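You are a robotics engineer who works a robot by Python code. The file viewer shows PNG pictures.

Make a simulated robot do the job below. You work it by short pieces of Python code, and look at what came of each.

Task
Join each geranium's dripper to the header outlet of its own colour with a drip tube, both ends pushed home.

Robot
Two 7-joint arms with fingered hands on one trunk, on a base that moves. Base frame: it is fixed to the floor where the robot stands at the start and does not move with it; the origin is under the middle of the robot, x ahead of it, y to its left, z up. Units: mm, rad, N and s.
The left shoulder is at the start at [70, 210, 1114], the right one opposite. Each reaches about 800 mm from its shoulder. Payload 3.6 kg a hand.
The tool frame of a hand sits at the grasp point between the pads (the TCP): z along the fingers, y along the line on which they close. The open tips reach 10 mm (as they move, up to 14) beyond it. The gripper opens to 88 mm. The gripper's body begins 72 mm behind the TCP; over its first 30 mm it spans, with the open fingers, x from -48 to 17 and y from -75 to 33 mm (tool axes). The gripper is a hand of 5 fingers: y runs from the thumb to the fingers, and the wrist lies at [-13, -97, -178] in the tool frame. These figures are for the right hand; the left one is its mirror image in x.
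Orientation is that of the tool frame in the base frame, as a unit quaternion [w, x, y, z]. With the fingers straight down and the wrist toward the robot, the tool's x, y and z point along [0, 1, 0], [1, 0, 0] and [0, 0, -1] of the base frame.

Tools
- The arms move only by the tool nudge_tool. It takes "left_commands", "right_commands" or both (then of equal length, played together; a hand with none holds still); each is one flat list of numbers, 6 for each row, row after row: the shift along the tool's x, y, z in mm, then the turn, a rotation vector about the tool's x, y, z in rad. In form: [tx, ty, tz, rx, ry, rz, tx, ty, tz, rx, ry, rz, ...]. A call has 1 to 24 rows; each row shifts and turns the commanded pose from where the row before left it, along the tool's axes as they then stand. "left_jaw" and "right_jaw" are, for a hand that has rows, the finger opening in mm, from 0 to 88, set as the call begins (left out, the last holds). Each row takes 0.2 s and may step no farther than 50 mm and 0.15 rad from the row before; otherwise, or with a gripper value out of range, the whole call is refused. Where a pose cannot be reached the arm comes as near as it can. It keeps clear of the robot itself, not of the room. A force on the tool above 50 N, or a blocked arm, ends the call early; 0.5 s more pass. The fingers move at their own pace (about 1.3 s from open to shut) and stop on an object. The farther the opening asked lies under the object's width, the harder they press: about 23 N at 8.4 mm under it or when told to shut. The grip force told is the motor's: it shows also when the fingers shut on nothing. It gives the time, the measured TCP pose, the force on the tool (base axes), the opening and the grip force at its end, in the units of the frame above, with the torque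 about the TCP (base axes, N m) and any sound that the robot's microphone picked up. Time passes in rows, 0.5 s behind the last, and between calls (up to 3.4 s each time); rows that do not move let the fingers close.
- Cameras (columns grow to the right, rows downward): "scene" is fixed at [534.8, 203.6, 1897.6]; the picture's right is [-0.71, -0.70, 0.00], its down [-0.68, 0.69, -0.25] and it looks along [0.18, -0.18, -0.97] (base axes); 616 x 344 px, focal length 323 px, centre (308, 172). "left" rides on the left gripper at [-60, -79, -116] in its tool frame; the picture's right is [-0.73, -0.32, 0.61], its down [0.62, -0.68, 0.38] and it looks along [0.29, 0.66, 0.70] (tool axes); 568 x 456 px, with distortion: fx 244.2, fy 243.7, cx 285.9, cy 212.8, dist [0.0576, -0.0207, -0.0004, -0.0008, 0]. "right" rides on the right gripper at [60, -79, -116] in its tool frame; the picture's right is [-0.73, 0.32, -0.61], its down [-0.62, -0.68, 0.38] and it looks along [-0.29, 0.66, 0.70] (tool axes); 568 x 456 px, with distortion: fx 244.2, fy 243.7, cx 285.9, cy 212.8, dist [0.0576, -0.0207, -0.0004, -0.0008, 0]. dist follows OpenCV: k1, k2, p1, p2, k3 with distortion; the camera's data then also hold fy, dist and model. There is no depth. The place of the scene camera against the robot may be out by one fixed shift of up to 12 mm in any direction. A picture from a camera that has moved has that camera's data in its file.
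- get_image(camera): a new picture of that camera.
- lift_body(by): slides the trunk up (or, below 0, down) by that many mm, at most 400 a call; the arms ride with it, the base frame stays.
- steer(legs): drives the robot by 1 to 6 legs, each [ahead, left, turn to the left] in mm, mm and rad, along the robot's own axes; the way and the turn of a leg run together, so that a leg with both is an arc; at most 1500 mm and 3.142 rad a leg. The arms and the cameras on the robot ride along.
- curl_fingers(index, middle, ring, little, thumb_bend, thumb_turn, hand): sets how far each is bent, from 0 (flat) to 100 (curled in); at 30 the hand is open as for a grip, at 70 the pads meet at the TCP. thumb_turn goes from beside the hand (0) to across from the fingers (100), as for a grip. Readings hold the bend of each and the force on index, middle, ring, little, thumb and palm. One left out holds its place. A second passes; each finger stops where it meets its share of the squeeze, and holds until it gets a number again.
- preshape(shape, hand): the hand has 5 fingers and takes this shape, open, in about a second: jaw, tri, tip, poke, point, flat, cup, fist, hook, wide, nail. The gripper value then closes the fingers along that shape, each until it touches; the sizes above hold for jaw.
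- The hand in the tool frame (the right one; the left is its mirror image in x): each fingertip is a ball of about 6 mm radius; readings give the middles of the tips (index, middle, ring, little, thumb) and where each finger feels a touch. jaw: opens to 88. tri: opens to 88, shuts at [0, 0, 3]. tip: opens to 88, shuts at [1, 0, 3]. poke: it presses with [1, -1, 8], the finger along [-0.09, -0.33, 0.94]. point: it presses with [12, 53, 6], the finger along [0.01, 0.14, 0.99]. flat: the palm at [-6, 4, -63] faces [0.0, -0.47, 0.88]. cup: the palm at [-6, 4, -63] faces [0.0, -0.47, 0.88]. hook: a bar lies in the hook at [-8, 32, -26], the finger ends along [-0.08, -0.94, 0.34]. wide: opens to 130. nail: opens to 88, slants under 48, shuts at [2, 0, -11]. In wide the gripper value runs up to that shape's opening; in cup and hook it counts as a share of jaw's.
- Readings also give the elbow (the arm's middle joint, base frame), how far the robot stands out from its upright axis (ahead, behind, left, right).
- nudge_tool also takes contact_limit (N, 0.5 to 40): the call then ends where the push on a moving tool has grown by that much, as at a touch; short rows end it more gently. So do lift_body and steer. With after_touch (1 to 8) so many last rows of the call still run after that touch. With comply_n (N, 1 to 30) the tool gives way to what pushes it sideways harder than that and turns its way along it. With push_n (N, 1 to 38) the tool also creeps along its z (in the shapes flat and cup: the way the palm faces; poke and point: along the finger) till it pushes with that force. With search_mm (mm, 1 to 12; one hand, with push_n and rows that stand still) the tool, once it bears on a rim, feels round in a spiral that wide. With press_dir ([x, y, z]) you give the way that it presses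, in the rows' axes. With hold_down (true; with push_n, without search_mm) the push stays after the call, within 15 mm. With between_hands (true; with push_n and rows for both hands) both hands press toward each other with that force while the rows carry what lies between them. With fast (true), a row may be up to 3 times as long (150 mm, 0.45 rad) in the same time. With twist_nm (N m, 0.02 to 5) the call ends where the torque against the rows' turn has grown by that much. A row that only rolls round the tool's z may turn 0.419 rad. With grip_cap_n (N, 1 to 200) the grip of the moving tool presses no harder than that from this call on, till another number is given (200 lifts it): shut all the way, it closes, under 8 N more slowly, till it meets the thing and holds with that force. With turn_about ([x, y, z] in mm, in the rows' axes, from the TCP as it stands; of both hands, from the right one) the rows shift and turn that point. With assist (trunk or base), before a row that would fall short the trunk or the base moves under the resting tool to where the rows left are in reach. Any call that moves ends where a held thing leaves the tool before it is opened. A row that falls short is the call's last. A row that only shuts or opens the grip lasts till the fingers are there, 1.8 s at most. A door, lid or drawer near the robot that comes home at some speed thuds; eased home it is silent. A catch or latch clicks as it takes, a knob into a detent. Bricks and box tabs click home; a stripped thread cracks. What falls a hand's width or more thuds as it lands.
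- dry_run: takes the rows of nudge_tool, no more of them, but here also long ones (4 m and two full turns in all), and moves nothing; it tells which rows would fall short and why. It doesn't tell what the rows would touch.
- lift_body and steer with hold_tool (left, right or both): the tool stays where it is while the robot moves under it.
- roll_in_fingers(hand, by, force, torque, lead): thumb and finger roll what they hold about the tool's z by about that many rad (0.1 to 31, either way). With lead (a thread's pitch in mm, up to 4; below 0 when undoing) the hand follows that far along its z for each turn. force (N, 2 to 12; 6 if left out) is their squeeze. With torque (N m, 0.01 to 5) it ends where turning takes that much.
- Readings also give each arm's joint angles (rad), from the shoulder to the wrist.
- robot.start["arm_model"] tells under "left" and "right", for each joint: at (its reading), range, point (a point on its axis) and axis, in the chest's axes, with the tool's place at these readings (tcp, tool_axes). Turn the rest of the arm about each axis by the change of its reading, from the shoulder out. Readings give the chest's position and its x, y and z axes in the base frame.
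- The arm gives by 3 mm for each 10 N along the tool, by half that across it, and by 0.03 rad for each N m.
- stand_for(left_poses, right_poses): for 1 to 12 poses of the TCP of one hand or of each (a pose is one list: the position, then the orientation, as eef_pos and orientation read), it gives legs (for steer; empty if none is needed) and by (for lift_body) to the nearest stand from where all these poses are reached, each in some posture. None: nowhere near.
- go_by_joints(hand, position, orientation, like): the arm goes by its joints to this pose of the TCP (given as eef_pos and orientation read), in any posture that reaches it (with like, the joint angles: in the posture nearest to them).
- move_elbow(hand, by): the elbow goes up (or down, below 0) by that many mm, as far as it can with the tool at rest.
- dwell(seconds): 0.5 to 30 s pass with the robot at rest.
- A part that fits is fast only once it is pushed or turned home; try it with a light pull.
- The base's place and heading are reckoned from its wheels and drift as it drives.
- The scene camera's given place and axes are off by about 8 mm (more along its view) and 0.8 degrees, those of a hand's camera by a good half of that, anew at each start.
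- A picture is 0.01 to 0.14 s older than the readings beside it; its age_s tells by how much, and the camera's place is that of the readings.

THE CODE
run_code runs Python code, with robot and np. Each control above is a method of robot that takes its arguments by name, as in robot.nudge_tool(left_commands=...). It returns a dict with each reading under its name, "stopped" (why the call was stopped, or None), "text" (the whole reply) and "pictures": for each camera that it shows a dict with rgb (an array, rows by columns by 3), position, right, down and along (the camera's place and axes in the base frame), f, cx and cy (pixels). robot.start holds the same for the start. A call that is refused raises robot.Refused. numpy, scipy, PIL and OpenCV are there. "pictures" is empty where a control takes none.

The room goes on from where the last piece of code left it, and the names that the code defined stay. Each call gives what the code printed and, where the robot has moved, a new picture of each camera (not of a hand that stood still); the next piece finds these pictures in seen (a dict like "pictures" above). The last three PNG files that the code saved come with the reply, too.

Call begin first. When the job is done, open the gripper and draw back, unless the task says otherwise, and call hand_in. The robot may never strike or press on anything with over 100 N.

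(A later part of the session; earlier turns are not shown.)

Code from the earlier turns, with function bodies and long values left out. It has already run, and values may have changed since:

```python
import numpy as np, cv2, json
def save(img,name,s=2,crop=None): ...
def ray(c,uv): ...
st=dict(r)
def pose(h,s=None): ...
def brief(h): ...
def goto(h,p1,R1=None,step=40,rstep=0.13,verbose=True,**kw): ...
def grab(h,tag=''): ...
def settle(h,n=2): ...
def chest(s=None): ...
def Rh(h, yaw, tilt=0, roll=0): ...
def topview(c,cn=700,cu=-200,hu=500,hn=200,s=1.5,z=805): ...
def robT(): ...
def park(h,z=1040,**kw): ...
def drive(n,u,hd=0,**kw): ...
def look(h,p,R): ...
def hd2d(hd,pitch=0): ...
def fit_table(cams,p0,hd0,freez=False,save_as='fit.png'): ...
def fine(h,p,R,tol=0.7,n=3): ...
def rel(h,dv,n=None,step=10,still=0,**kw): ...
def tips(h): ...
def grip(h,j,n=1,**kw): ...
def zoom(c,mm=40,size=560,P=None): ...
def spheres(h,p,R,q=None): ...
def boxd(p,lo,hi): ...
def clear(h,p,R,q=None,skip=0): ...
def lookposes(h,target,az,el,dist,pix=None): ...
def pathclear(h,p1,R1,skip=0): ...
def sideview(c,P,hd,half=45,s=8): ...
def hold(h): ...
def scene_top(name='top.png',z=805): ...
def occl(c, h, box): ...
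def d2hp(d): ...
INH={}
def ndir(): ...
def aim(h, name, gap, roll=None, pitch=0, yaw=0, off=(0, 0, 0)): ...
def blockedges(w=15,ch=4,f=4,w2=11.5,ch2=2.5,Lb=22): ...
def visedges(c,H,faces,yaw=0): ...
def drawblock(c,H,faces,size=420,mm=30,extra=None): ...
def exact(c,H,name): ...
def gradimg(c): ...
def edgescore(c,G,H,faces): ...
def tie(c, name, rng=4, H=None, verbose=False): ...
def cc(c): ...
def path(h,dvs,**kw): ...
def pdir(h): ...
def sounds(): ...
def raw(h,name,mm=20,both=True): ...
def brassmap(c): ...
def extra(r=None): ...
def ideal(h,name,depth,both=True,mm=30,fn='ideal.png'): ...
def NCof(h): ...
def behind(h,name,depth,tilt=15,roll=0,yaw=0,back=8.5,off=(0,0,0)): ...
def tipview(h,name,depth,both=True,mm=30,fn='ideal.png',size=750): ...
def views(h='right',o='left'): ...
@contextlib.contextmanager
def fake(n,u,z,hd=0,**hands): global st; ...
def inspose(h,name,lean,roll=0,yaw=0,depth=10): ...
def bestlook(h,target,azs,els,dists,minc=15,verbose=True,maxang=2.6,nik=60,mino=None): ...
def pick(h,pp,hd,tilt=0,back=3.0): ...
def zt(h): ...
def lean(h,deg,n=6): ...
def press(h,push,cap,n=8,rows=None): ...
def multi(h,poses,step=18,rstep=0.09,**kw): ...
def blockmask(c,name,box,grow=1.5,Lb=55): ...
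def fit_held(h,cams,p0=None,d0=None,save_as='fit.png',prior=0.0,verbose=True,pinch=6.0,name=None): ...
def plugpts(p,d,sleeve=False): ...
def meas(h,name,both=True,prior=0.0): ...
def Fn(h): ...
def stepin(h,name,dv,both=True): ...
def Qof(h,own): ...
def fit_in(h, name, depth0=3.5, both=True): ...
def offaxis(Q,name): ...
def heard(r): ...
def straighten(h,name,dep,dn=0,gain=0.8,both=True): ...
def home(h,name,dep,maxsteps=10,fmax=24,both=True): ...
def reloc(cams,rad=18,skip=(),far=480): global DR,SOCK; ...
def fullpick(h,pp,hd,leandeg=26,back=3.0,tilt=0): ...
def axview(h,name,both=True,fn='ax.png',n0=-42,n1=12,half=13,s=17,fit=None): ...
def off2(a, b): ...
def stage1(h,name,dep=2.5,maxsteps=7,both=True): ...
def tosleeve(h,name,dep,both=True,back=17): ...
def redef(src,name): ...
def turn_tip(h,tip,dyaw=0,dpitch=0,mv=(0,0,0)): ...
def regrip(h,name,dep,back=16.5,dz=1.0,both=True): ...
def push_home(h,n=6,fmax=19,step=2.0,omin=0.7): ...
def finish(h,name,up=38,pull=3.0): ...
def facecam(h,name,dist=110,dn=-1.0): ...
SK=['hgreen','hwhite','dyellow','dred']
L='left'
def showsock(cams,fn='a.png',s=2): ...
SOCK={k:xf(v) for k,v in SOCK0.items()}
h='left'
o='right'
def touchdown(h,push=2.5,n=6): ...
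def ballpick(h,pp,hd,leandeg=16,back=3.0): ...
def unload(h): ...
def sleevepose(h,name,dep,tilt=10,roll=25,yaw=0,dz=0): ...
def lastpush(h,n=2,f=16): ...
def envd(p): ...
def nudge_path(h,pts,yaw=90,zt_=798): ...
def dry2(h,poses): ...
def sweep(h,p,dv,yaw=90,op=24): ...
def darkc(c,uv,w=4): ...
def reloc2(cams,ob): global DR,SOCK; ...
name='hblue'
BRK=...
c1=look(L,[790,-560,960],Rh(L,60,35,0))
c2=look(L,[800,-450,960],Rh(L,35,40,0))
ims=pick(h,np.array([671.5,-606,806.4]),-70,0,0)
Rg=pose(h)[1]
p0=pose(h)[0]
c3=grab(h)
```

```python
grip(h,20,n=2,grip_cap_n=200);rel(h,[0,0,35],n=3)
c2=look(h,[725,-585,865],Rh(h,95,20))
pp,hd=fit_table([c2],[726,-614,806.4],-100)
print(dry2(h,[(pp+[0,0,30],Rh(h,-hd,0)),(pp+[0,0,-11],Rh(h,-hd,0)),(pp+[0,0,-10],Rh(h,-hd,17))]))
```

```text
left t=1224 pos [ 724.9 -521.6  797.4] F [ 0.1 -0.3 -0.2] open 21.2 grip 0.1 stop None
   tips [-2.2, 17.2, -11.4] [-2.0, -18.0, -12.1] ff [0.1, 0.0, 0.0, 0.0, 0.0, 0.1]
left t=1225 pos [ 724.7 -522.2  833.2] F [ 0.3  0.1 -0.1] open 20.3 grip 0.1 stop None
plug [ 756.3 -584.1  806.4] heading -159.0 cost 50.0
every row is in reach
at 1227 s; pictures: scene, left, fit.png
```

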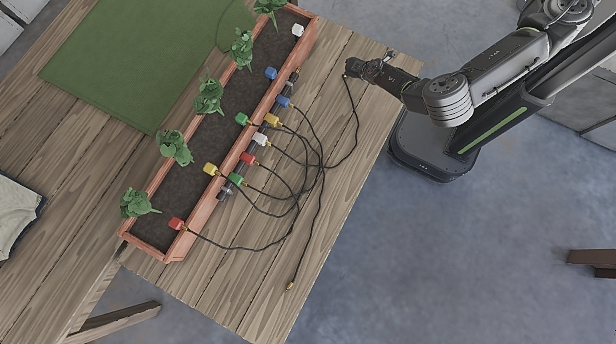

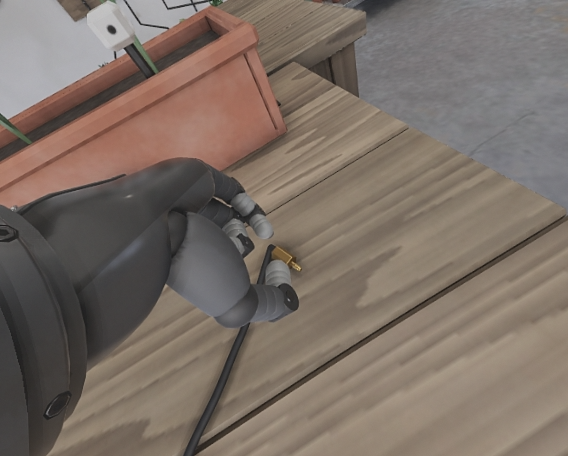

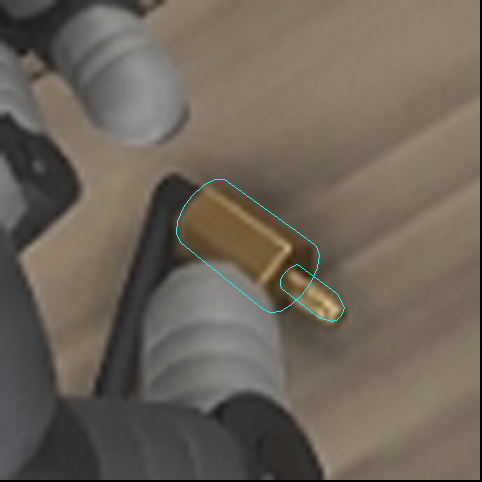

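```python
c3=look(h,[730,-480,900],Rh(h,85,15))
save(topview(cc(c3),710,-530,190,120,3.4,803),'a.png',1)
pp,hd=fit_table([c3],[756,-584,806.4],-160)
```

```text
plug [ 756.1 -581.3  806.4] heading -157.3 cost 14.2
at 1229 s; pictures: scene, left, a.png, fit.png
```

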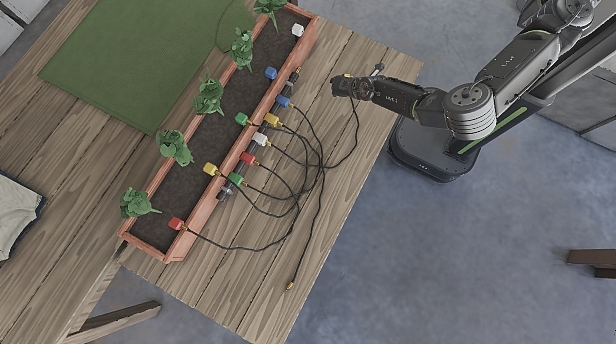

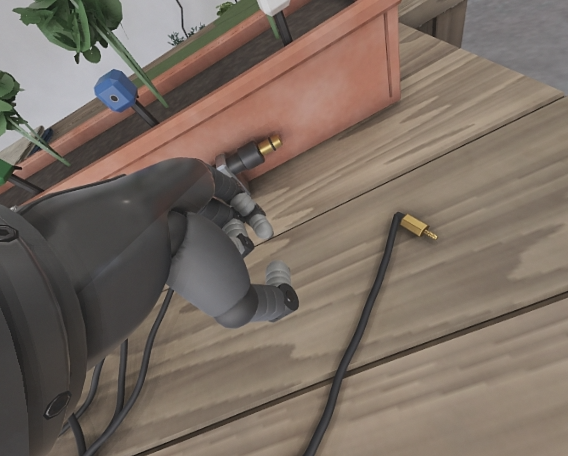

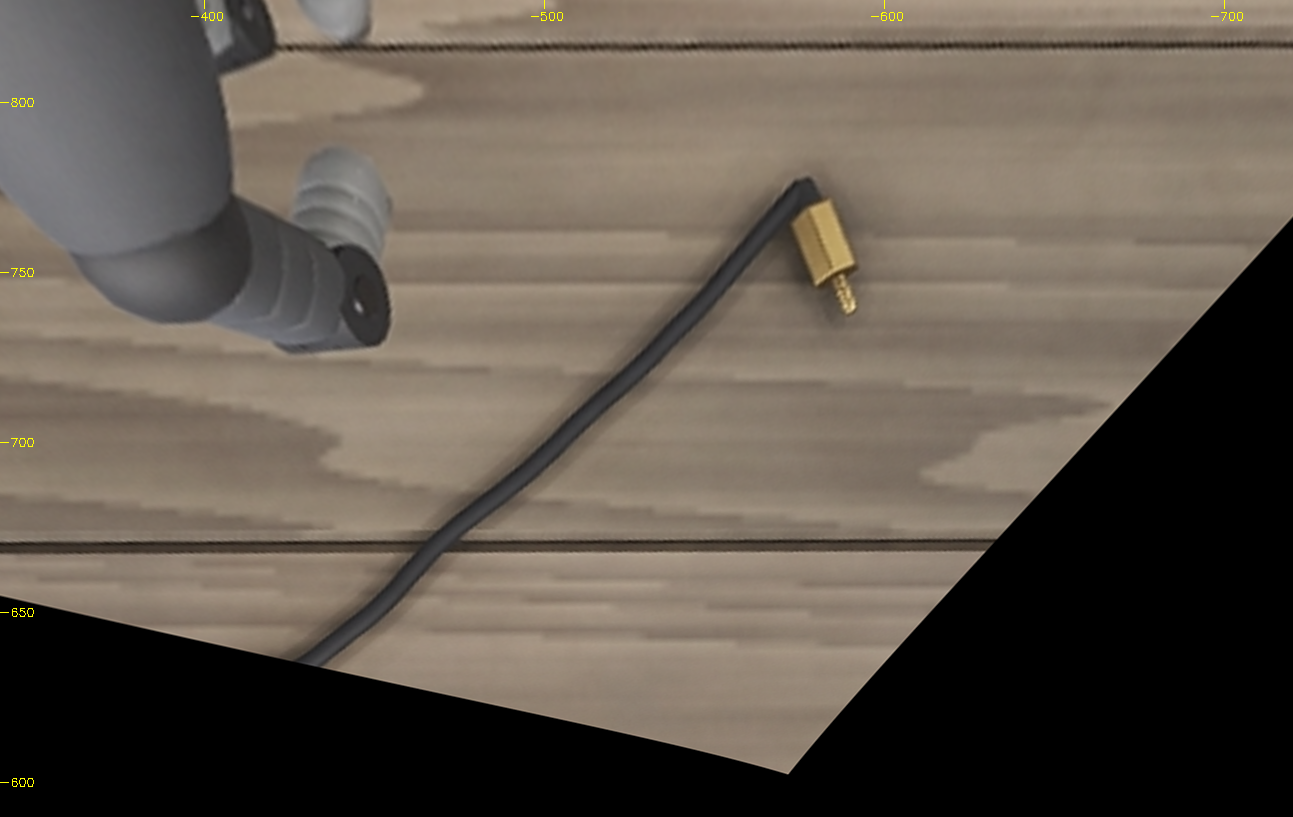

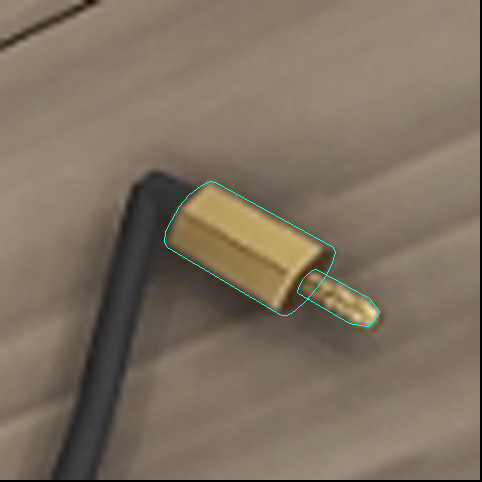

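```python
nudge_path(h,[(738,-568),(744,-590),(754,-608),(766,-620)])
grip(h,24,n=1,grip_cap_n=200)
c3=look(h,[765,-560,875],Rh(h,90,18))
save(topview(cc(c3),750,-590,150,90,4,803),'a.png',1)
```

```text
left t=1231 pos [ 730.1 -478.   899.4] F [-0.6 -0.7 -0.1] open 0.0 grip 4.6 stop None
   tips [-3.2, 2.8, -10.8] [-1.5, -6.1, -12.5] ff [0.0, 0.1, 0.0, 0.0, 0.0, 0.1]
left t=1239 pos [ 768.3 -614.9  797.7] F [-0.1  0.7  1.2] open 0.0 grip 4.7 stop None
None
left t=1240 pos [ 767.  -615.7  833.1] F [0. 0. 1.] open 0.0 grip 5.2 stop None
left t=1242 pos [ 767.2 -615.7  833. ] F [-0.7 -0.7  0.1] open 24.1 grip 0.1 stop None
   tips [-1.2, 17.4, -9.6] [-1.7, -19.0, -11.1] ff [0.0, 0.1, 0.0, 0.1, 0.0, 0.0]
at 1244 s; pictures: scene, left, a.png
```

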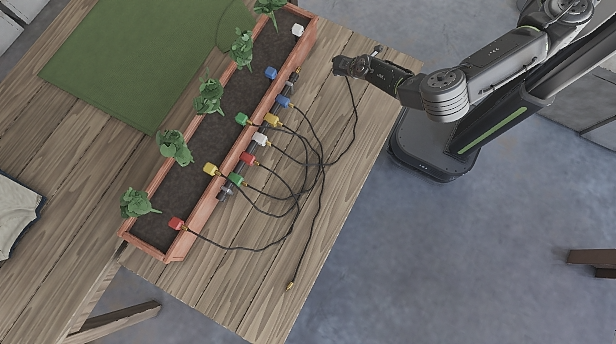

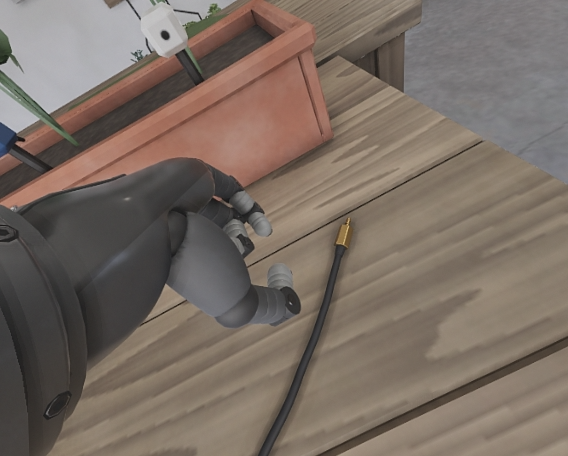

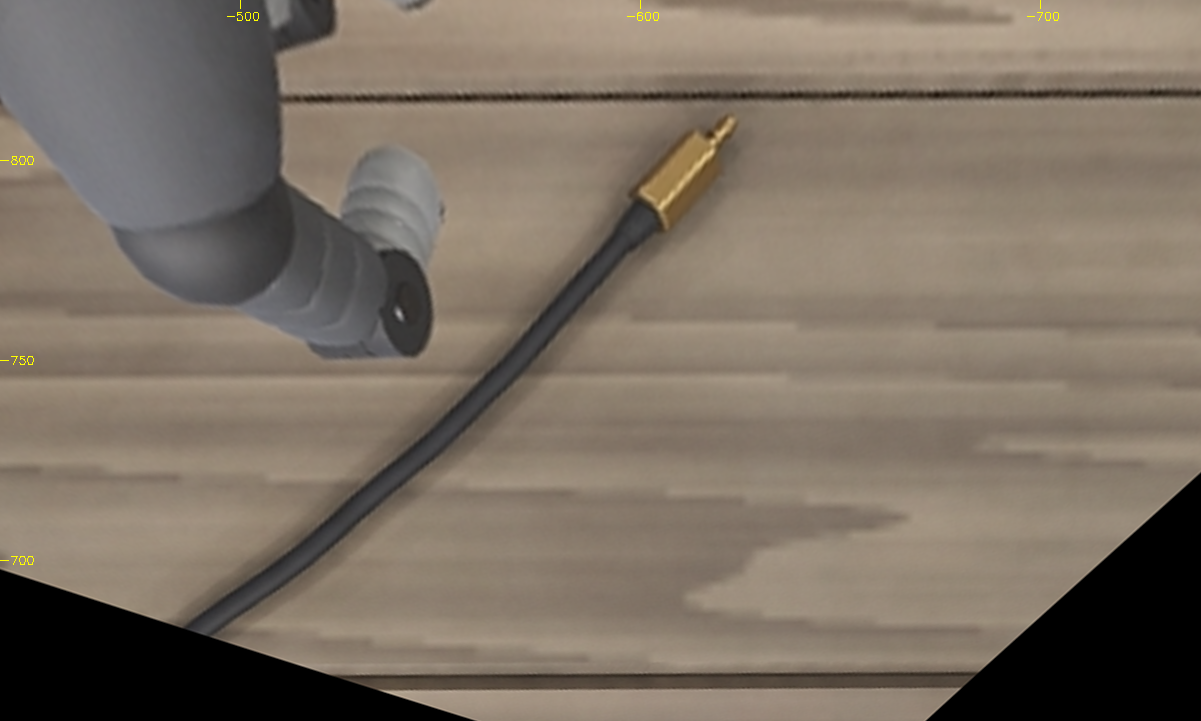

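```python
print(h,o,robT(),chest())
brief(h)
```

```text
left right (np.float64(250.03850590502032), np.float64(-863.4832688389423), -0.0020000000000000018) (array([ 250.7, -866.7, 1266. ]), array([[ 1., -0.,  0.],
       [ 0.,  1.,  0.],
       [-0., -0.,  1.]]))
left t=1244 pos [ 763.2 -561.5  876.4] F [ 0.1 -0.2  0.3] open 23.8 grip 0.1 stop None
at 1244 s; pictures: none, as the robot has not moved
```

```python
c2=look(h,[772,-590,865],Rh(h,55,18))
pp,hd=fit_table([c2],[792,-609,806.4],-42)
save(c2['rgb'] if isinstance(c2,dict) else c2,'b.png',1)
s=-1
NC=np.array([2.5*s,-1,-11.2]);Rg=Rh(h,hd*s,0);g=pp-3*hd2d(hd)-Rg@NC
print(g,dry2(h,[(g+[0,0,28],Rg),(g,Rg)]))
print(dry2(h,[(g+[0,0,28],Rg),(g+[0,0,5],Rh(h,hd*s,17))]))
print(st['left_joints'] if 'left_joints' in st else [k for k in st.keys()])
```

```text
plug [ 793.1 -608.7  806.4] heading -42.2 cost 32.7
[ 789.7 -604.3  795.2] every row is in reach
every row is in reach
['stopped', 'text', 'time', 'left_eef_pos', 'left_orientation', 'left_contact_force', 'left_moment', 'left_opening', 'left_finger_force', 'left_shape', 'left_bend', 'left_finger forces', 'left_fingertips', 'left_joint angles', 'left_elbow', 'right_eef_pos', 'right_orientation', 'right_contact_force', 'right_moment', 'right_opening', 'right_finger_force', 'right_shape', 'right_bend', 'right_finger forces', 'right_fingertips', 'right_joint angles', 'right_elbow', 'trunk travel left (down, up)', 'robot x, y, heading', 'stands out', 'chest position', 'chest axes', 'pictures', "right joints allow a turn about the tool's z of", "left joints allow a turn about the tool's z of", 'right hand out of reach, approached as far as the arm can', 'stopped in row 9 (right hand)', 'right_touch', 'stopped in row 4 (right hand)', 'stopped in row 6 (right hand)', 'the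 right tool went since the first touch', 'heard', 'stopped in row 5 (right hand)', 'stopped in row 2 (right hand)', 'stopped in row 8 (right hand)', 'right_mean force', 'left hand out of reach, approached as far as the arm can', 'left_touch', 'left_mean force']
at 1246 s; pictures: scene, left, fit.png, b.png
```

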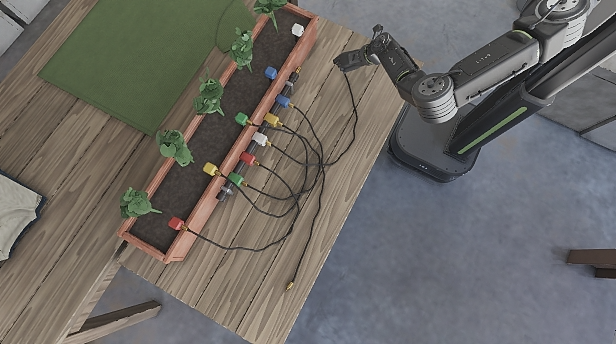

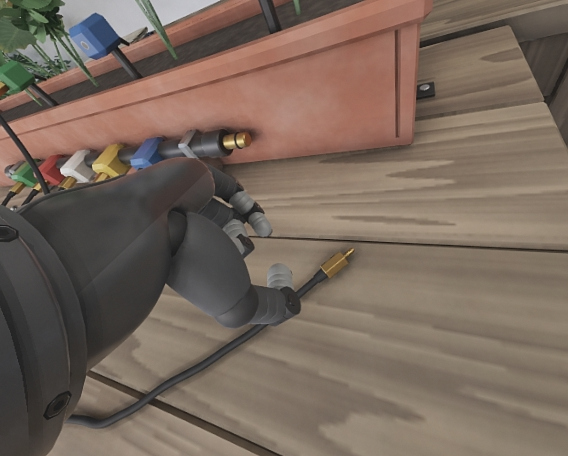

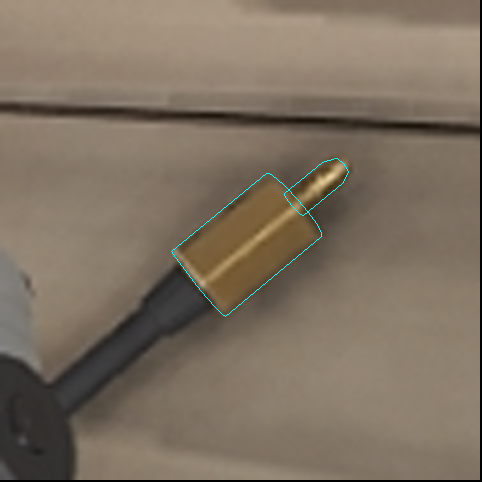

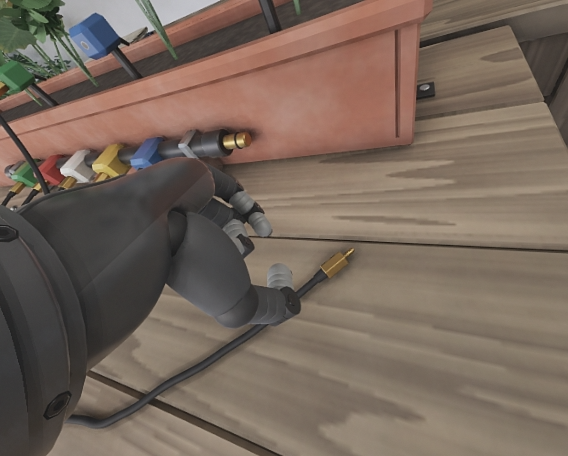

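```python
ok=ballpick(h,pp,hd,17);print(ok,INH.get(h))
```

```text
left t=1247 pos [ 773.  -590.8  863.6] F [-0.2 -1.4  0.3] open 23.8 grip 0.0 stop None
   tips [-1.2, 17.4, -9.6] [-1.7, -19.0, -11.1] ff [0.1, 0.1, 0.0, 0.1, 0.0, 0.0]
left t=1252 pos [ 792.4 -603.2  795.3] F [0.5 0.5 1.3] open 24.3 grip 0.1 stop None
[[ 805.9 -591.4  807.3]
 [ 780.7 -618.3  806.3]] [ 793.1 -608.7  806.4]
   tips [-1.9, 17.9, -11.9] [-1.7, -19.0, -11.1] ff [1.3, 0.0, 0.1, 0.0, 0.0, 0.0] ['left_touch: [[-5.4, 15.1, -4.2], -, -, -, -]']
left t=1255 pos [ 790.  -605.1  794.3] F [-0.3  0.2  2.9] open 9.6 grip 4.9 stop None
   tips [-2.9, 9.2, -10.3] [-2.0, -13.3, -12.1] ff [5.5, 0.0, 0.1, 0.0, 5.5, 0.0] ['left_touch: [[-4.1, 7.1, -9.8], -, -, -, [-1.7, -9.0, -10.5]]']
left t=1256 pos [ 790.  -605.   793.9] F [-1.2  0.6  6.4] open 9.7 grip 5.0 stop None
   tips [-2.9, 9.2, -10.3] [-2.0, -13.3, -12.1] ff [6.4, 0.0, 0.0, 0.1, 6.2, 0.0] ['left_touch: [[-3.7, 8.2, -8.5], -, -, -, [-1.5, -8.5, -9.3]]']
left t=1258 pos [ 790.2 -605.   793.9] F [-0.9  1.3  4.6] open 8.5 grip 12.0 stop None
   tips [-3.9, 8.3, -11.1] [-2.2, -11.0, -12.3] ff [13.6, 0.1, 0.0, 0.1, 9.7, 0.1] ['left_touch: [[-3.7, 7.5, -9.7], -, -, -, [-3.3, -6.4, -11.5]]']
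left t=1259 pos [ 790.1 -605.7  794.3] F [ 0.1 -0.   4.1] open 8.4 grip 5.4 stop None
   tips [-4.1, 8.2, -11.0] [-3.0, -11.8, -12.6] ff [7.3, 0.0, 0.1, 0.1, 5.3, 0.1] ['left_touch: [[-4.1, 6.2, -9.1], -, -, -, [-3.1, -8.1, -10.3]]']
left t=1259 pos [ 789.6 -604.7  797. ] F [ 0.9 -0.6 -1. ] open 7.6 grip 5.3 stop None
   tips [-4.1, 8.2, -11.0] [-3.0, -11.8, -12.6] ff [3.8, 0.0, 0.0, 0.0, 3.8, 0.1] ['left_touch: [[-2.5, 5.4, -11.9], -, -, -, [-2.6, -8.3, -11.4]]']
left t=1260 pos [ 789.7 -604.8  797.3] F [-0.6  0.6  0. ] open 7.6 grip 4.2 stop None
   tips [-2.5, 8.7, -10.0] [-2.2, -12.9, -12.7] ff [3.0, 0.0, 0.0, 0.1, 3.0, 0.1]
left t=1262 pos [ 792.1 -605.   797.5] F [ 0.2 -0.1  0. ] open 7.5 grip 3.8 stop None
   tips [-2.5, 8.7, -10.0] [-1.3, -12.5, -12.1] ff [3.0, 0.0, 0.0, 0.1, 3.1, 0.0] ['left_touch: [[-3.4, 5.4, -11.2], -, -, -, [-2.1, -7.9, -11.0]]']
left t=1263 pos [ 792.  -605.2  797.4] F [-0.  -0.1 -0.2] open 7.3 grip 10.1 stop None
   tips [-3.5, 8.2, -11.2] [-2.8, -12.0, -12.1] ff [8.4, 0.0, 0.0, 0.0, 8.6, 0.0]
left t=1264 pos [ 792.1 -605.2  797.4] F [ 0.3  0.5 -0.4] open 5.7 grip 23.4 stop None
   tips [-3.6, 6.9, -11.3] [-1.9, -11.1, -12.5] ff [20.1, 0.1, 0.1, 0.1, 20.1, 0.1]
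   tips [-3.6, 6.9, -11.3] [-1.9, -11.1, -12.5] ff [20.1, 0.1, 0.1, 0.1, 20.1, 0.1] ['left_touch: [[-3.2, 4.7, -11.0], -, -, -, [-1.9, -5.6, -11.5]]']
left t=1265 pos [ 793.  -605.6  806.2] F [ 0.3 -0.3  0.6] open 5.7 grip 23.0 stop None
held t=1265 [ 793.6 -608.1  817.7] heading -40.1 pitch 5.7 | lean 11.1 side 2.8 pinch at -2.1 off [-0.1 -0.2 -0.4] cost 24
True (array([ -5.4,  -1.4, -10.3]), array([-1. ,  0. ,  0.2]))
at 1265 s; pictures: scene, left, a.png, fit.png
```

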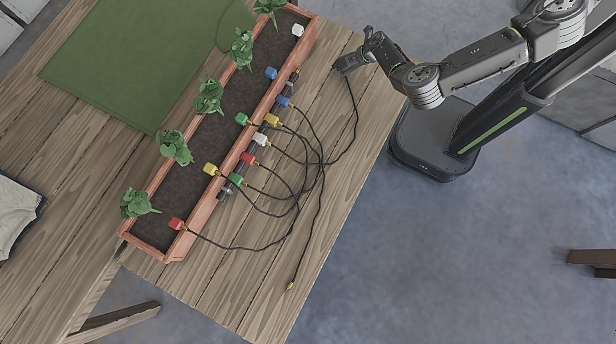

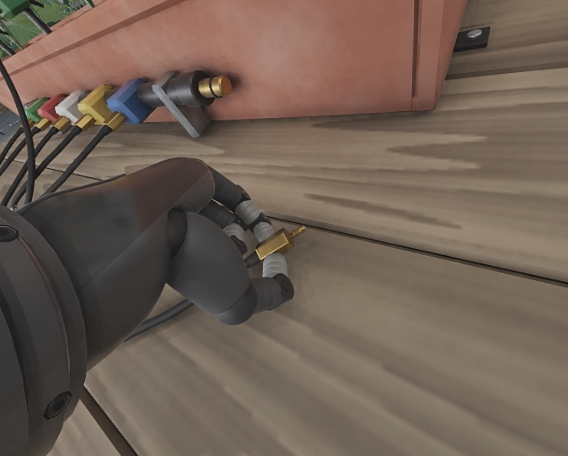

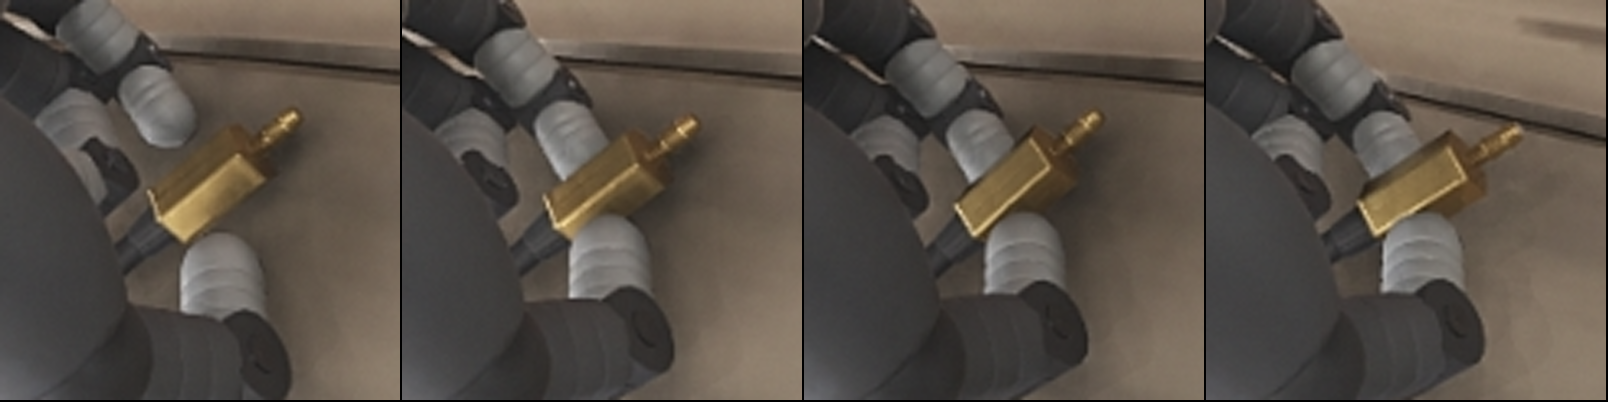

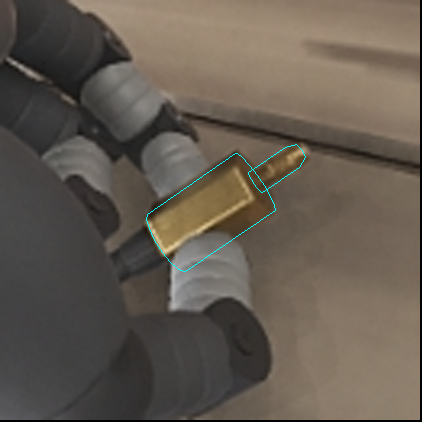

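```python
name='dwhite'
pa,Ra=aim(h,name,14,roll=18,pitch=3)
print(pa,dry2(h,[([760,-590,900],pose(h)[1]),(pa-[90,0,0],Ra),(pa,Ra),(pa+[30,0,0],Ra)]))
```

```text
        if r['stopped'] or st[h+'_opening']<0.7 or F[0]<-fmax or (snapped and F[0]<-18): break
        if np.hypot(F[1],F[2])>7: print('side load');break
    p,d,Q,dep=fit_in(h,name,dep,both)
    return snapped,dep

            return np.concatenate([(fproj(cs_[i],xf(SOCK0[k],x[:4]))[0]-uv)/0.2 for i,k,uv in ob]+[(d/np.r_[[0.6]*3,[0.0015]*3]).ravel(),(x[:4]-np.r_[DR[:2],0,DR[3]])/[20,20,2,0.01]])
        s=least_squares(f,np.r_[DR,np.zeros(6*len(cams))],loss='soft_l1',x_scale='jac');DR=s.x[:4]
    SOCK={k:xf(v) for k,v in SOCK0.items()}
    print('reloc',DR[:3],'yaw deg %.2f'%np.degrees(DR[3]),[(i,k) for i,k,_ in ob],'px',(np.abs(s.fun[:2*len(ob)]).reshape(-1,2).max(1)*.2).round(2).tolist())

[ 894.3 -560.6  957.4] every row is in reach
at 1265 s; pictures: scene
```

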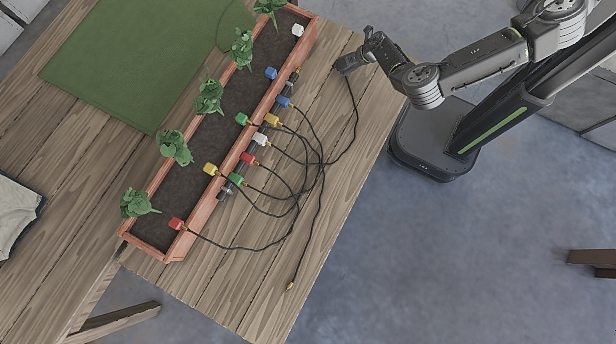

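```python
print(clear(h,pa,Ra), clear(h,pa+[22,0,0],Ra))
multi(h,[([770,-595,880],pose(h)[1]),(pa-[90,0,0],Ra)],step=14,rstep=0.07)
settle(h,3);hold(h)
fit_held(h,[grab(h)])
```

```text
(np.float64(14.425626792989874), np.float64(419.5952266337649)) (np.float64(-7.574373207010126), np.float64(428.8239591536211))
left t=1269 pos [ 803.6 -562.2  954.9] F [0.3 0.2 0. ] open 5.4 grip 22.9 stop None
   tips [-3.6, 6.9, -11.3] [-1.9, -11.1, -12.5] ff [21.2, 0.0, 0.1, 0.0, 21.1, 0.1] ['left_touch: [[-2.7, 4.6, -10.8], -, -, -, [-2.0, -7.0, -11.4]]']
held t=1270 [ 806.2 -559.2  966.8] heading 3.1 pitch 4.2 | lean 8.7 side 5.2 pinch at -2.7 off [ 0.1 -0.6 -0.5] cost 42
at 1270 s; pictures: scene, left, fit.png
```

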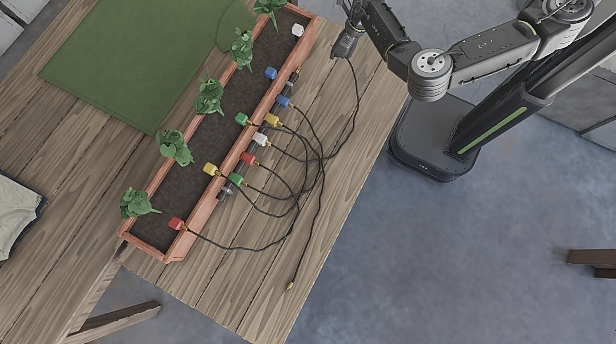

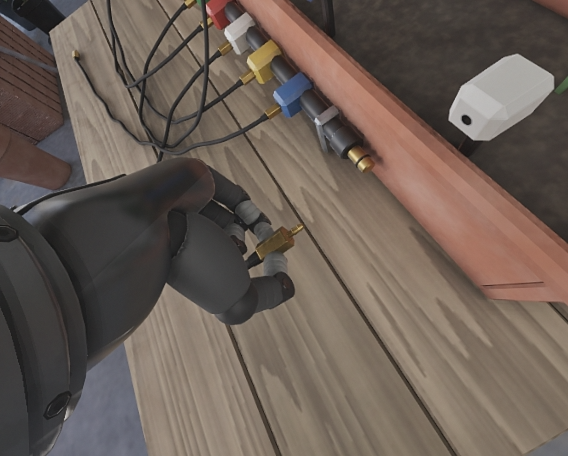

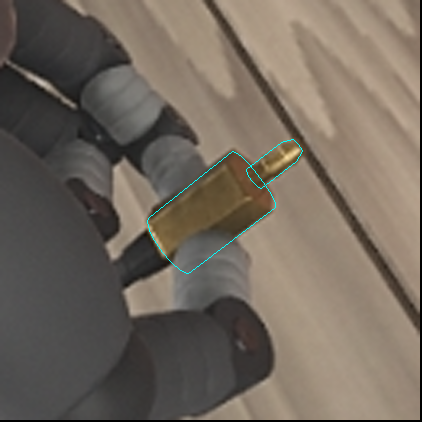

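```python
pa,Ra=aim(h,name,14,roll=18,pitch=3)
for a,r in spheres(h,pa+[22,0,0],Ra): print(a,r,round(envd(a)-r,1))
showsock([grab(h)])
```

```text
[ 914.9 -559.9  961.5] 22 -7.4
[ 893.3 -537.2  992.3] 40 -2.1
[ 900.3 -583.4  998.7] 25 9.4
[ 879.  -567.3 1058.7] 50 40.2
[ 857.3 -596.6 1148.2] 60 72.4
[ 943.9 -607.8 1113.5] 35 9.6
[ 902.7 -603.5 1119.3] 30 55.8
at 1270 s; pictures: a.png
```

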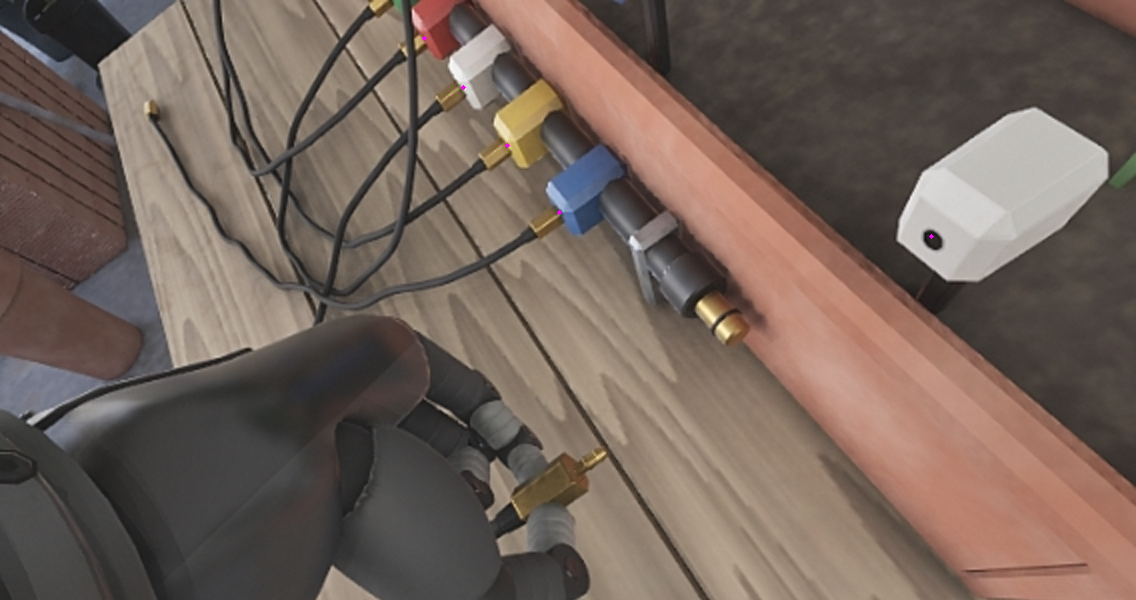

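```python
multi(h,[(pa-[20,0,0],Ra),(pa,Ra)],step=10,rstep=0.05);settle(h,3)
fit_held(h,[tie(grab(h),name)])
BRK=bestlook(o,SOCK[name]-[12,0,0],[-100,-106,-112],[12,16,20],[210,230,250,270],minc=20,mino=30)
print(pose(o)[0]); 
if BRK is not None:
    print(pathclear(o,BRK[0]+[0,-130,0],BRK[1]), dry2(o,[(BRK[0]+[0,-130,0],BRK[1]),BRK]))
```

```text
left t=1272 pos [ 895.1 -560.6  957.6] F [ 0.6  0.7 -0.3] open 5.3 grip 23.3 stop None
held t=1273 [ 898.6 -556.2  969.6] heading 3.2 pitch 3.4 | lean 7.8 side 7.9 pinch at -2.4 off [ 0.  -0.7  0.1] cost 323
   cands 450 60
   0.36 [ 907.3 -723.5  956.9] [1.0, -0.06, -1.05, 0.63, 1.7, -0.4, 0.01] [ 40. 107.] (-112, 20, 270, (142, 190))
   0.36 [ 888.5 -719.9  946.6] [0.98, -0.01, -1.15, 0.74, 1.58, -0.4, 0.47] [ 41. 104.] (-112, 20, 270, (142, 190))
[  734.9 -1096.5  1040.3]
[153.1 232.9  -0. ] every row is in reach
at 1273 s; pictures: scene, left, fit.png
```

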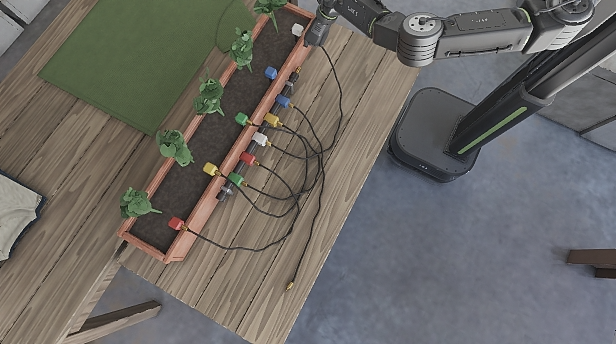

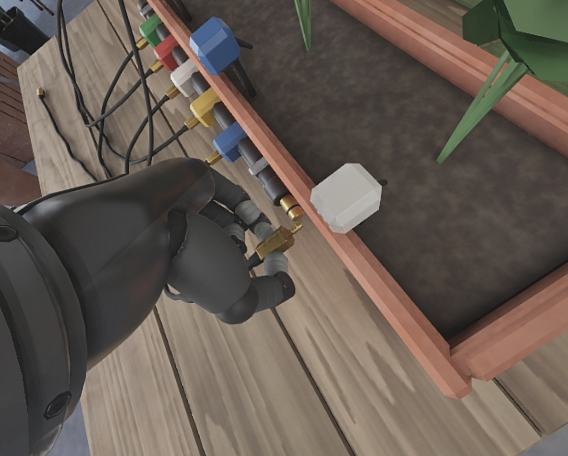

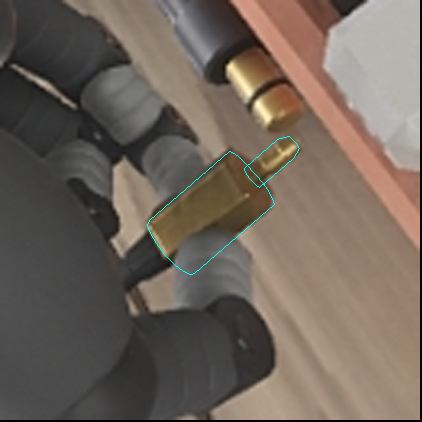

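```python
c=grab(o);save(c['rgb'],'a.png',1)
```

```text
at 1273 s; pictures: a.png
```

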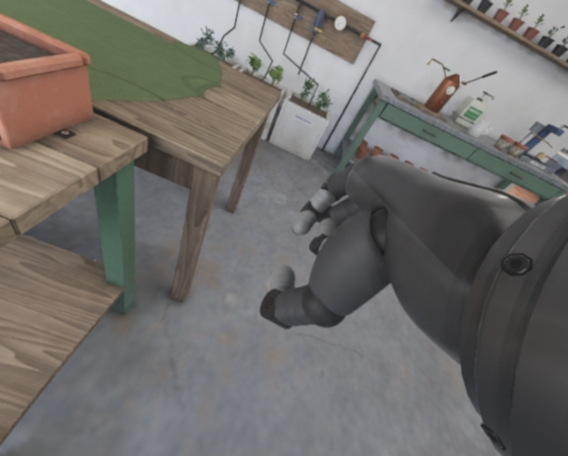

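```python
goto(o,BRK[0]+[-20,-130,0],BRK[1]);goto(o,BRK[0],BRK[1],step=20,contact_limit=8);settle(o,3)
fit_held(h,[tie(grab(h),name,verbose=True),tie(grab(o),name,verbose=True)])
axview(h,name,n0=-50,n1=10,s=15)
```

```text
right t=1275 pos [ 886.4 -853.4  957.9] F [-0.1  0.2  0.1] open 26.9 grip 0.1 stop None
   err [-0.9  0.   1. ] rot 0.003
right t=1282 pos [ 909.1 -724.8  956.6] F [ 0.4 -0.6  0.6] open 26.9 grip 0.1 stop None
   err [ 1.8 -1.3 -0.3] rot 0.005
tie left [1.1 0.5] mm [-0.3  0.6  0.2]
tie right [ 2.4 -0.3] mm [-1.8  1.   0.4]
held t=1282 [ 899.  -555.8  971.1] heading -1.1 pitch 11.7 | lean 1.3 side 1.2 pinch at -3.1 off [ 0.4 -0.1 -1.7] cost 370
at 1283 s; pictures: scene, right, fit.png, ax.png
```

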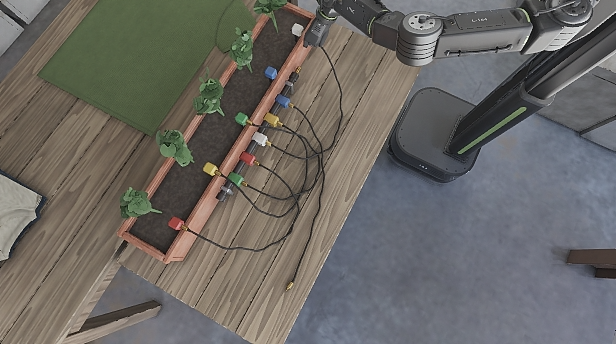

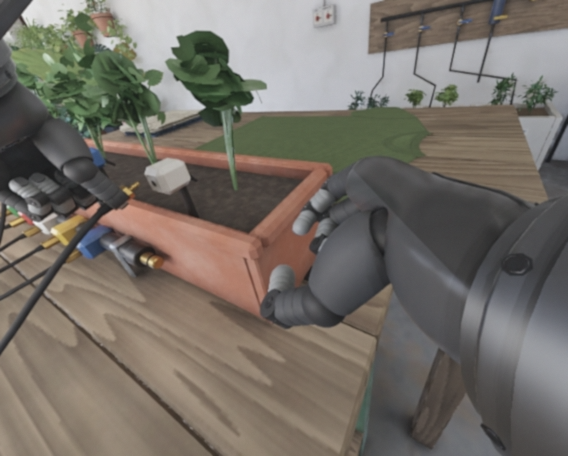

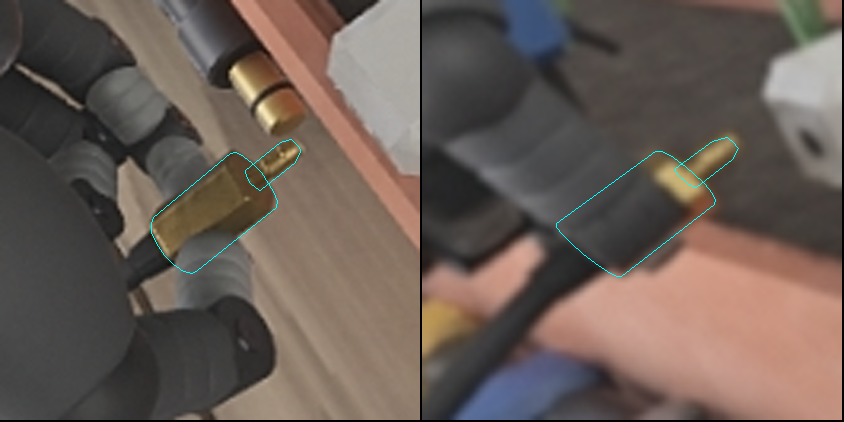

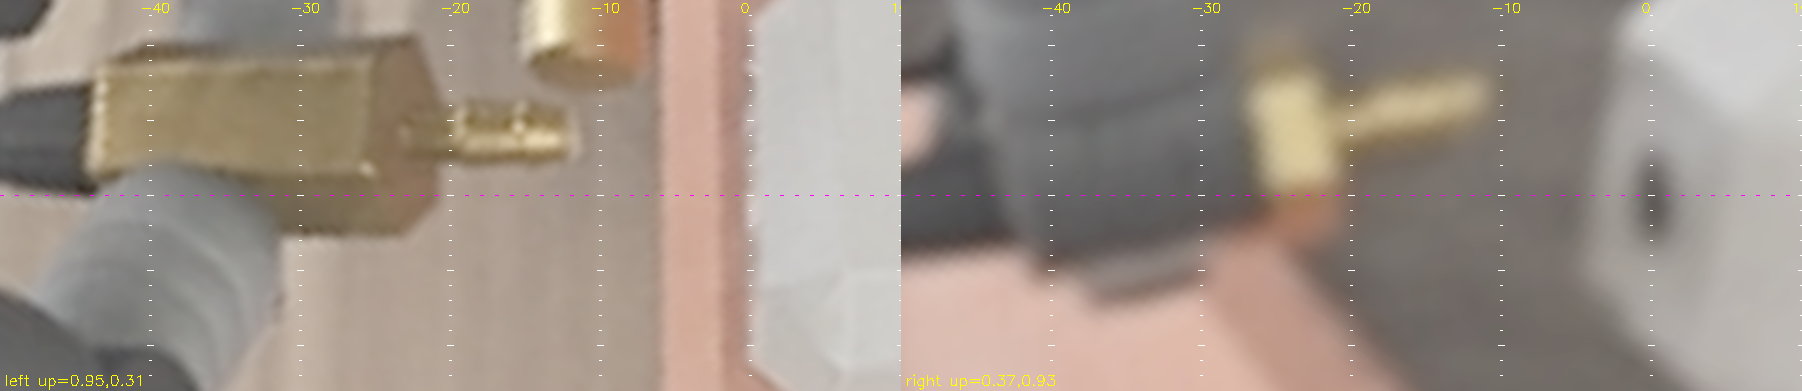

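```python
c=cc(grab(o))
for px in [(167,68),(195,30),(175,95),(265,85),(232,190),(230,50)]:
    o_,v=ray(c,np.array(px,float))
    print(px,[ (o_+v*((U-o_[1])/v[1])).round(0) for U in (-600,-560,-520)])
cl=cc(grab(h));print(cl['position'])
for px in [(465,20),(438,163),(500,55)]:
    o_,v=ray(cl,np.array(px,float))
    print(px,[ (o_+v*((Z-o_[2])/v[2])).round(0) for Z in (905,1020,1060)])
of=off2(3.8,6.5);print(of,off2(0,0.19))
```

```text
(167, 68) [array([ 966., -600., 1061.]), array([ 995., -560., 1060.]), array([1024., -520., 1059.])]
(195, 30) [array([1005., -600., 1083.]), array([1042., -560., 1087.]), array([1079., -520., 1091.])]
(175, 95) [array([ 964., -600., 1042.]), array([ 993., -560., 1037.]), array([1021., -520., 1033.])]
(265, 85) [array([1090., -600., 1028.]), array([1144., -560., 1021.]), array([1198., -520., 1013.])]
(232, 190) [array([ 992., -600.,  936.]), array([1027., -560.,  910.]), array([1061., -520.,  885.])]
(230, 50) [array([1043., -600., 1066.]), array([1087., -560., 1067.]), array([1132., -520., 1067.])]
[ 925.9 -604.  1106.1]
(465, 20) [array([1139., -468.,  905.]), array([1017., -546., 1020.]), array([ 975., -573., 1060.])]
(438, 163) [array([1031., -558.,  905.]), array([ 971., -584., 1020.]), array([ 950., -593., 1060.])]
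(500, 55) [array([1127., -515.,  905.]), array([1012., -566., 1020.]), array([ 972., -584., 1060.])]
[2.  6.2] [-0.1  0.2]
at 1283 s; pictures: none, as the robot has not moved
```

```python
tip=SOCK[name]+[-11.5,of[0],of[1]]
turn_tip(h,tip,3,-9,[6,-of[0],-of[1]])
axview(h,name,n0=-50,n1=10,s=15);hold(h)
```

```text
left t=1285 pos [ 899.1 -562.4  955.6] F [-0.8 -1.2 -0.1] open 5.7 grip 22.8 stop None
   err [-0.2 -0.4  0.2] rot 0.009
   tips [-3.1, 7.4, -10.9] [-1.4, -9.9, -12.3] ff [21.9, 0.0, 0.0, 0.0, 21.6, 0.0] ['left_touch: [[-3.2, 5.0, -10.2], -, -, -, [-2.1, -7.1, -11.8]]']
at 1286 s; pictures: scene, left, ax.png
```

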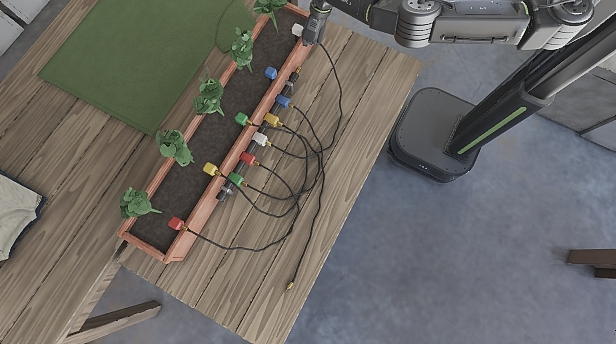

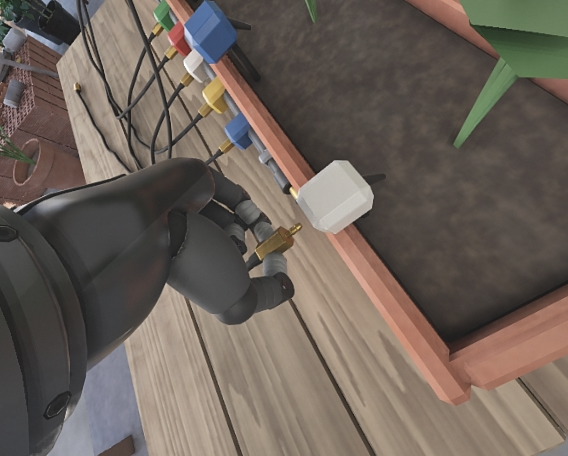

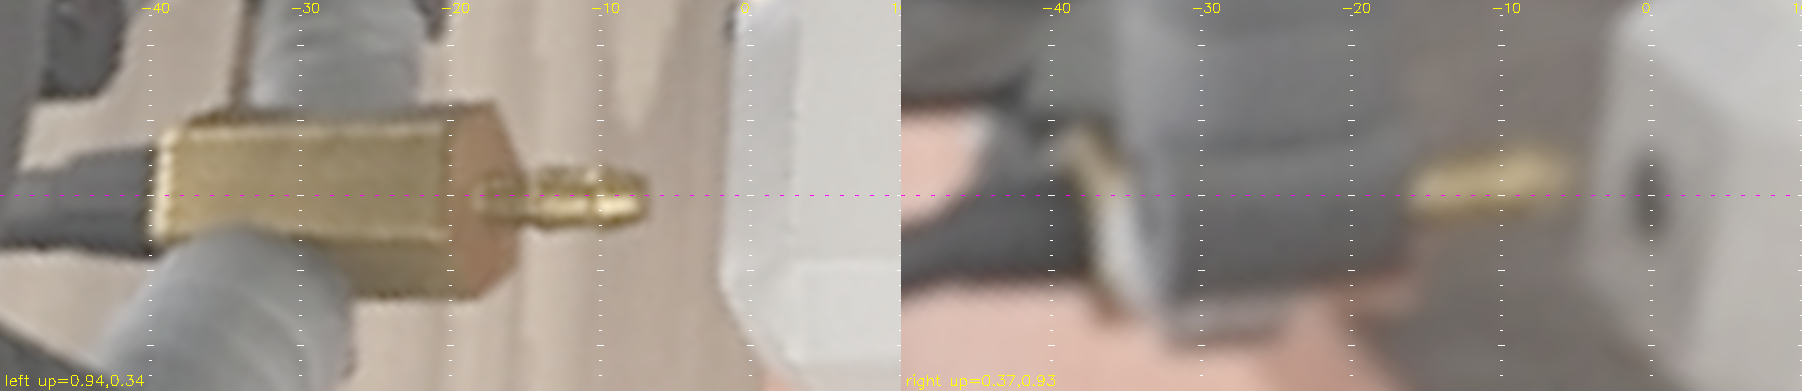

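```python
of=off2(-0.2,1.6);print(of)
path(h,[[1.6,-of[0]/2,-of[1]/2]]*2+[[0,0,0]]*3)
axview(h,name,n0=-50,n1=10,s=15)
```

```text
[-1.   2.1]
left t=1287 pos [ 901.  -561.8  954. ] F [ 0.7 -0.   0.2] open 6.1 grip 23.0 stop None
at 1287 s; pictures: scene, ax.png
```

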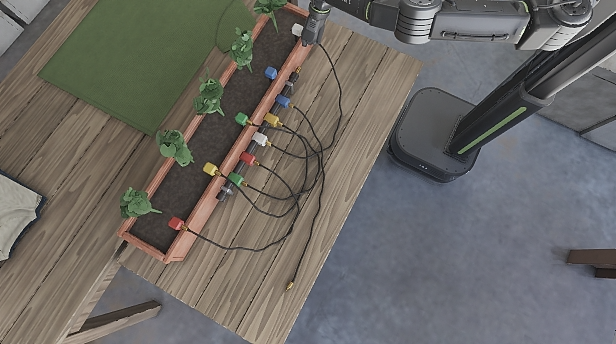

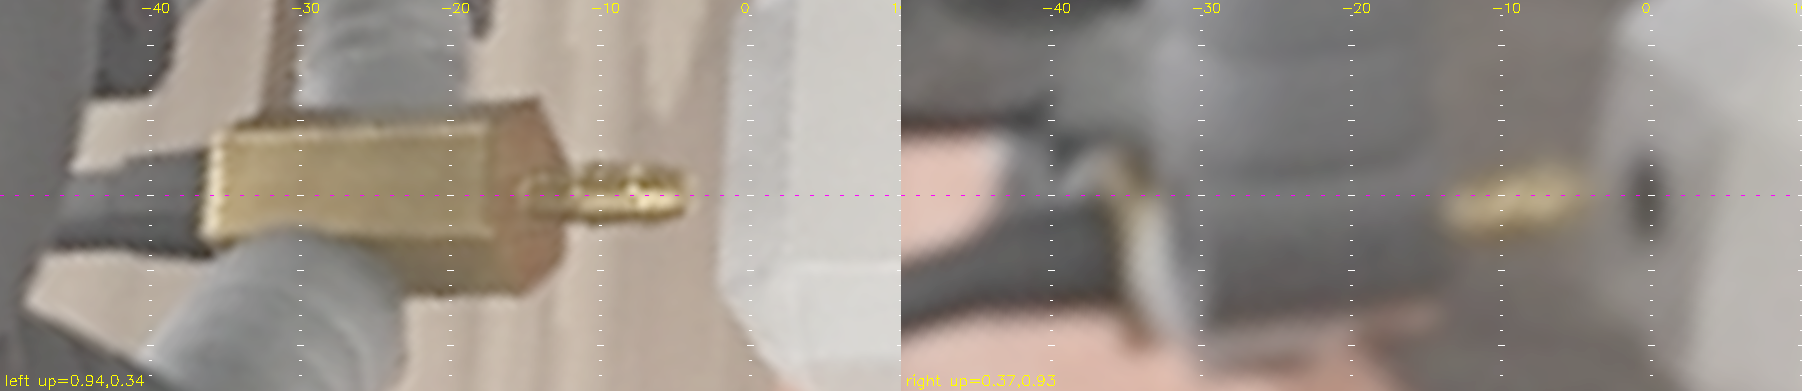

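```python
of=off2(0.0,0.4);print(of)
r=path(h,[[0.5,-of[0]/2,-of[1]/2]]*2+[[1,0,0]]*6+[[0,0,0]]*2,contact_limit=5);print(Fn(h),heard(r))
axview(h,name,n0=-50,n1=10,s=15)
```

```text
[-0.2  0.5]
left t=1289 pos [ 907.3 -561.1  952.2] F [-2.6 -0.1 -0.6] open 6.2 grip 23.1 stop None
[-2.4  0.5 -0.5] []
at 1289 s; pictures: scene, left, ax.png
```

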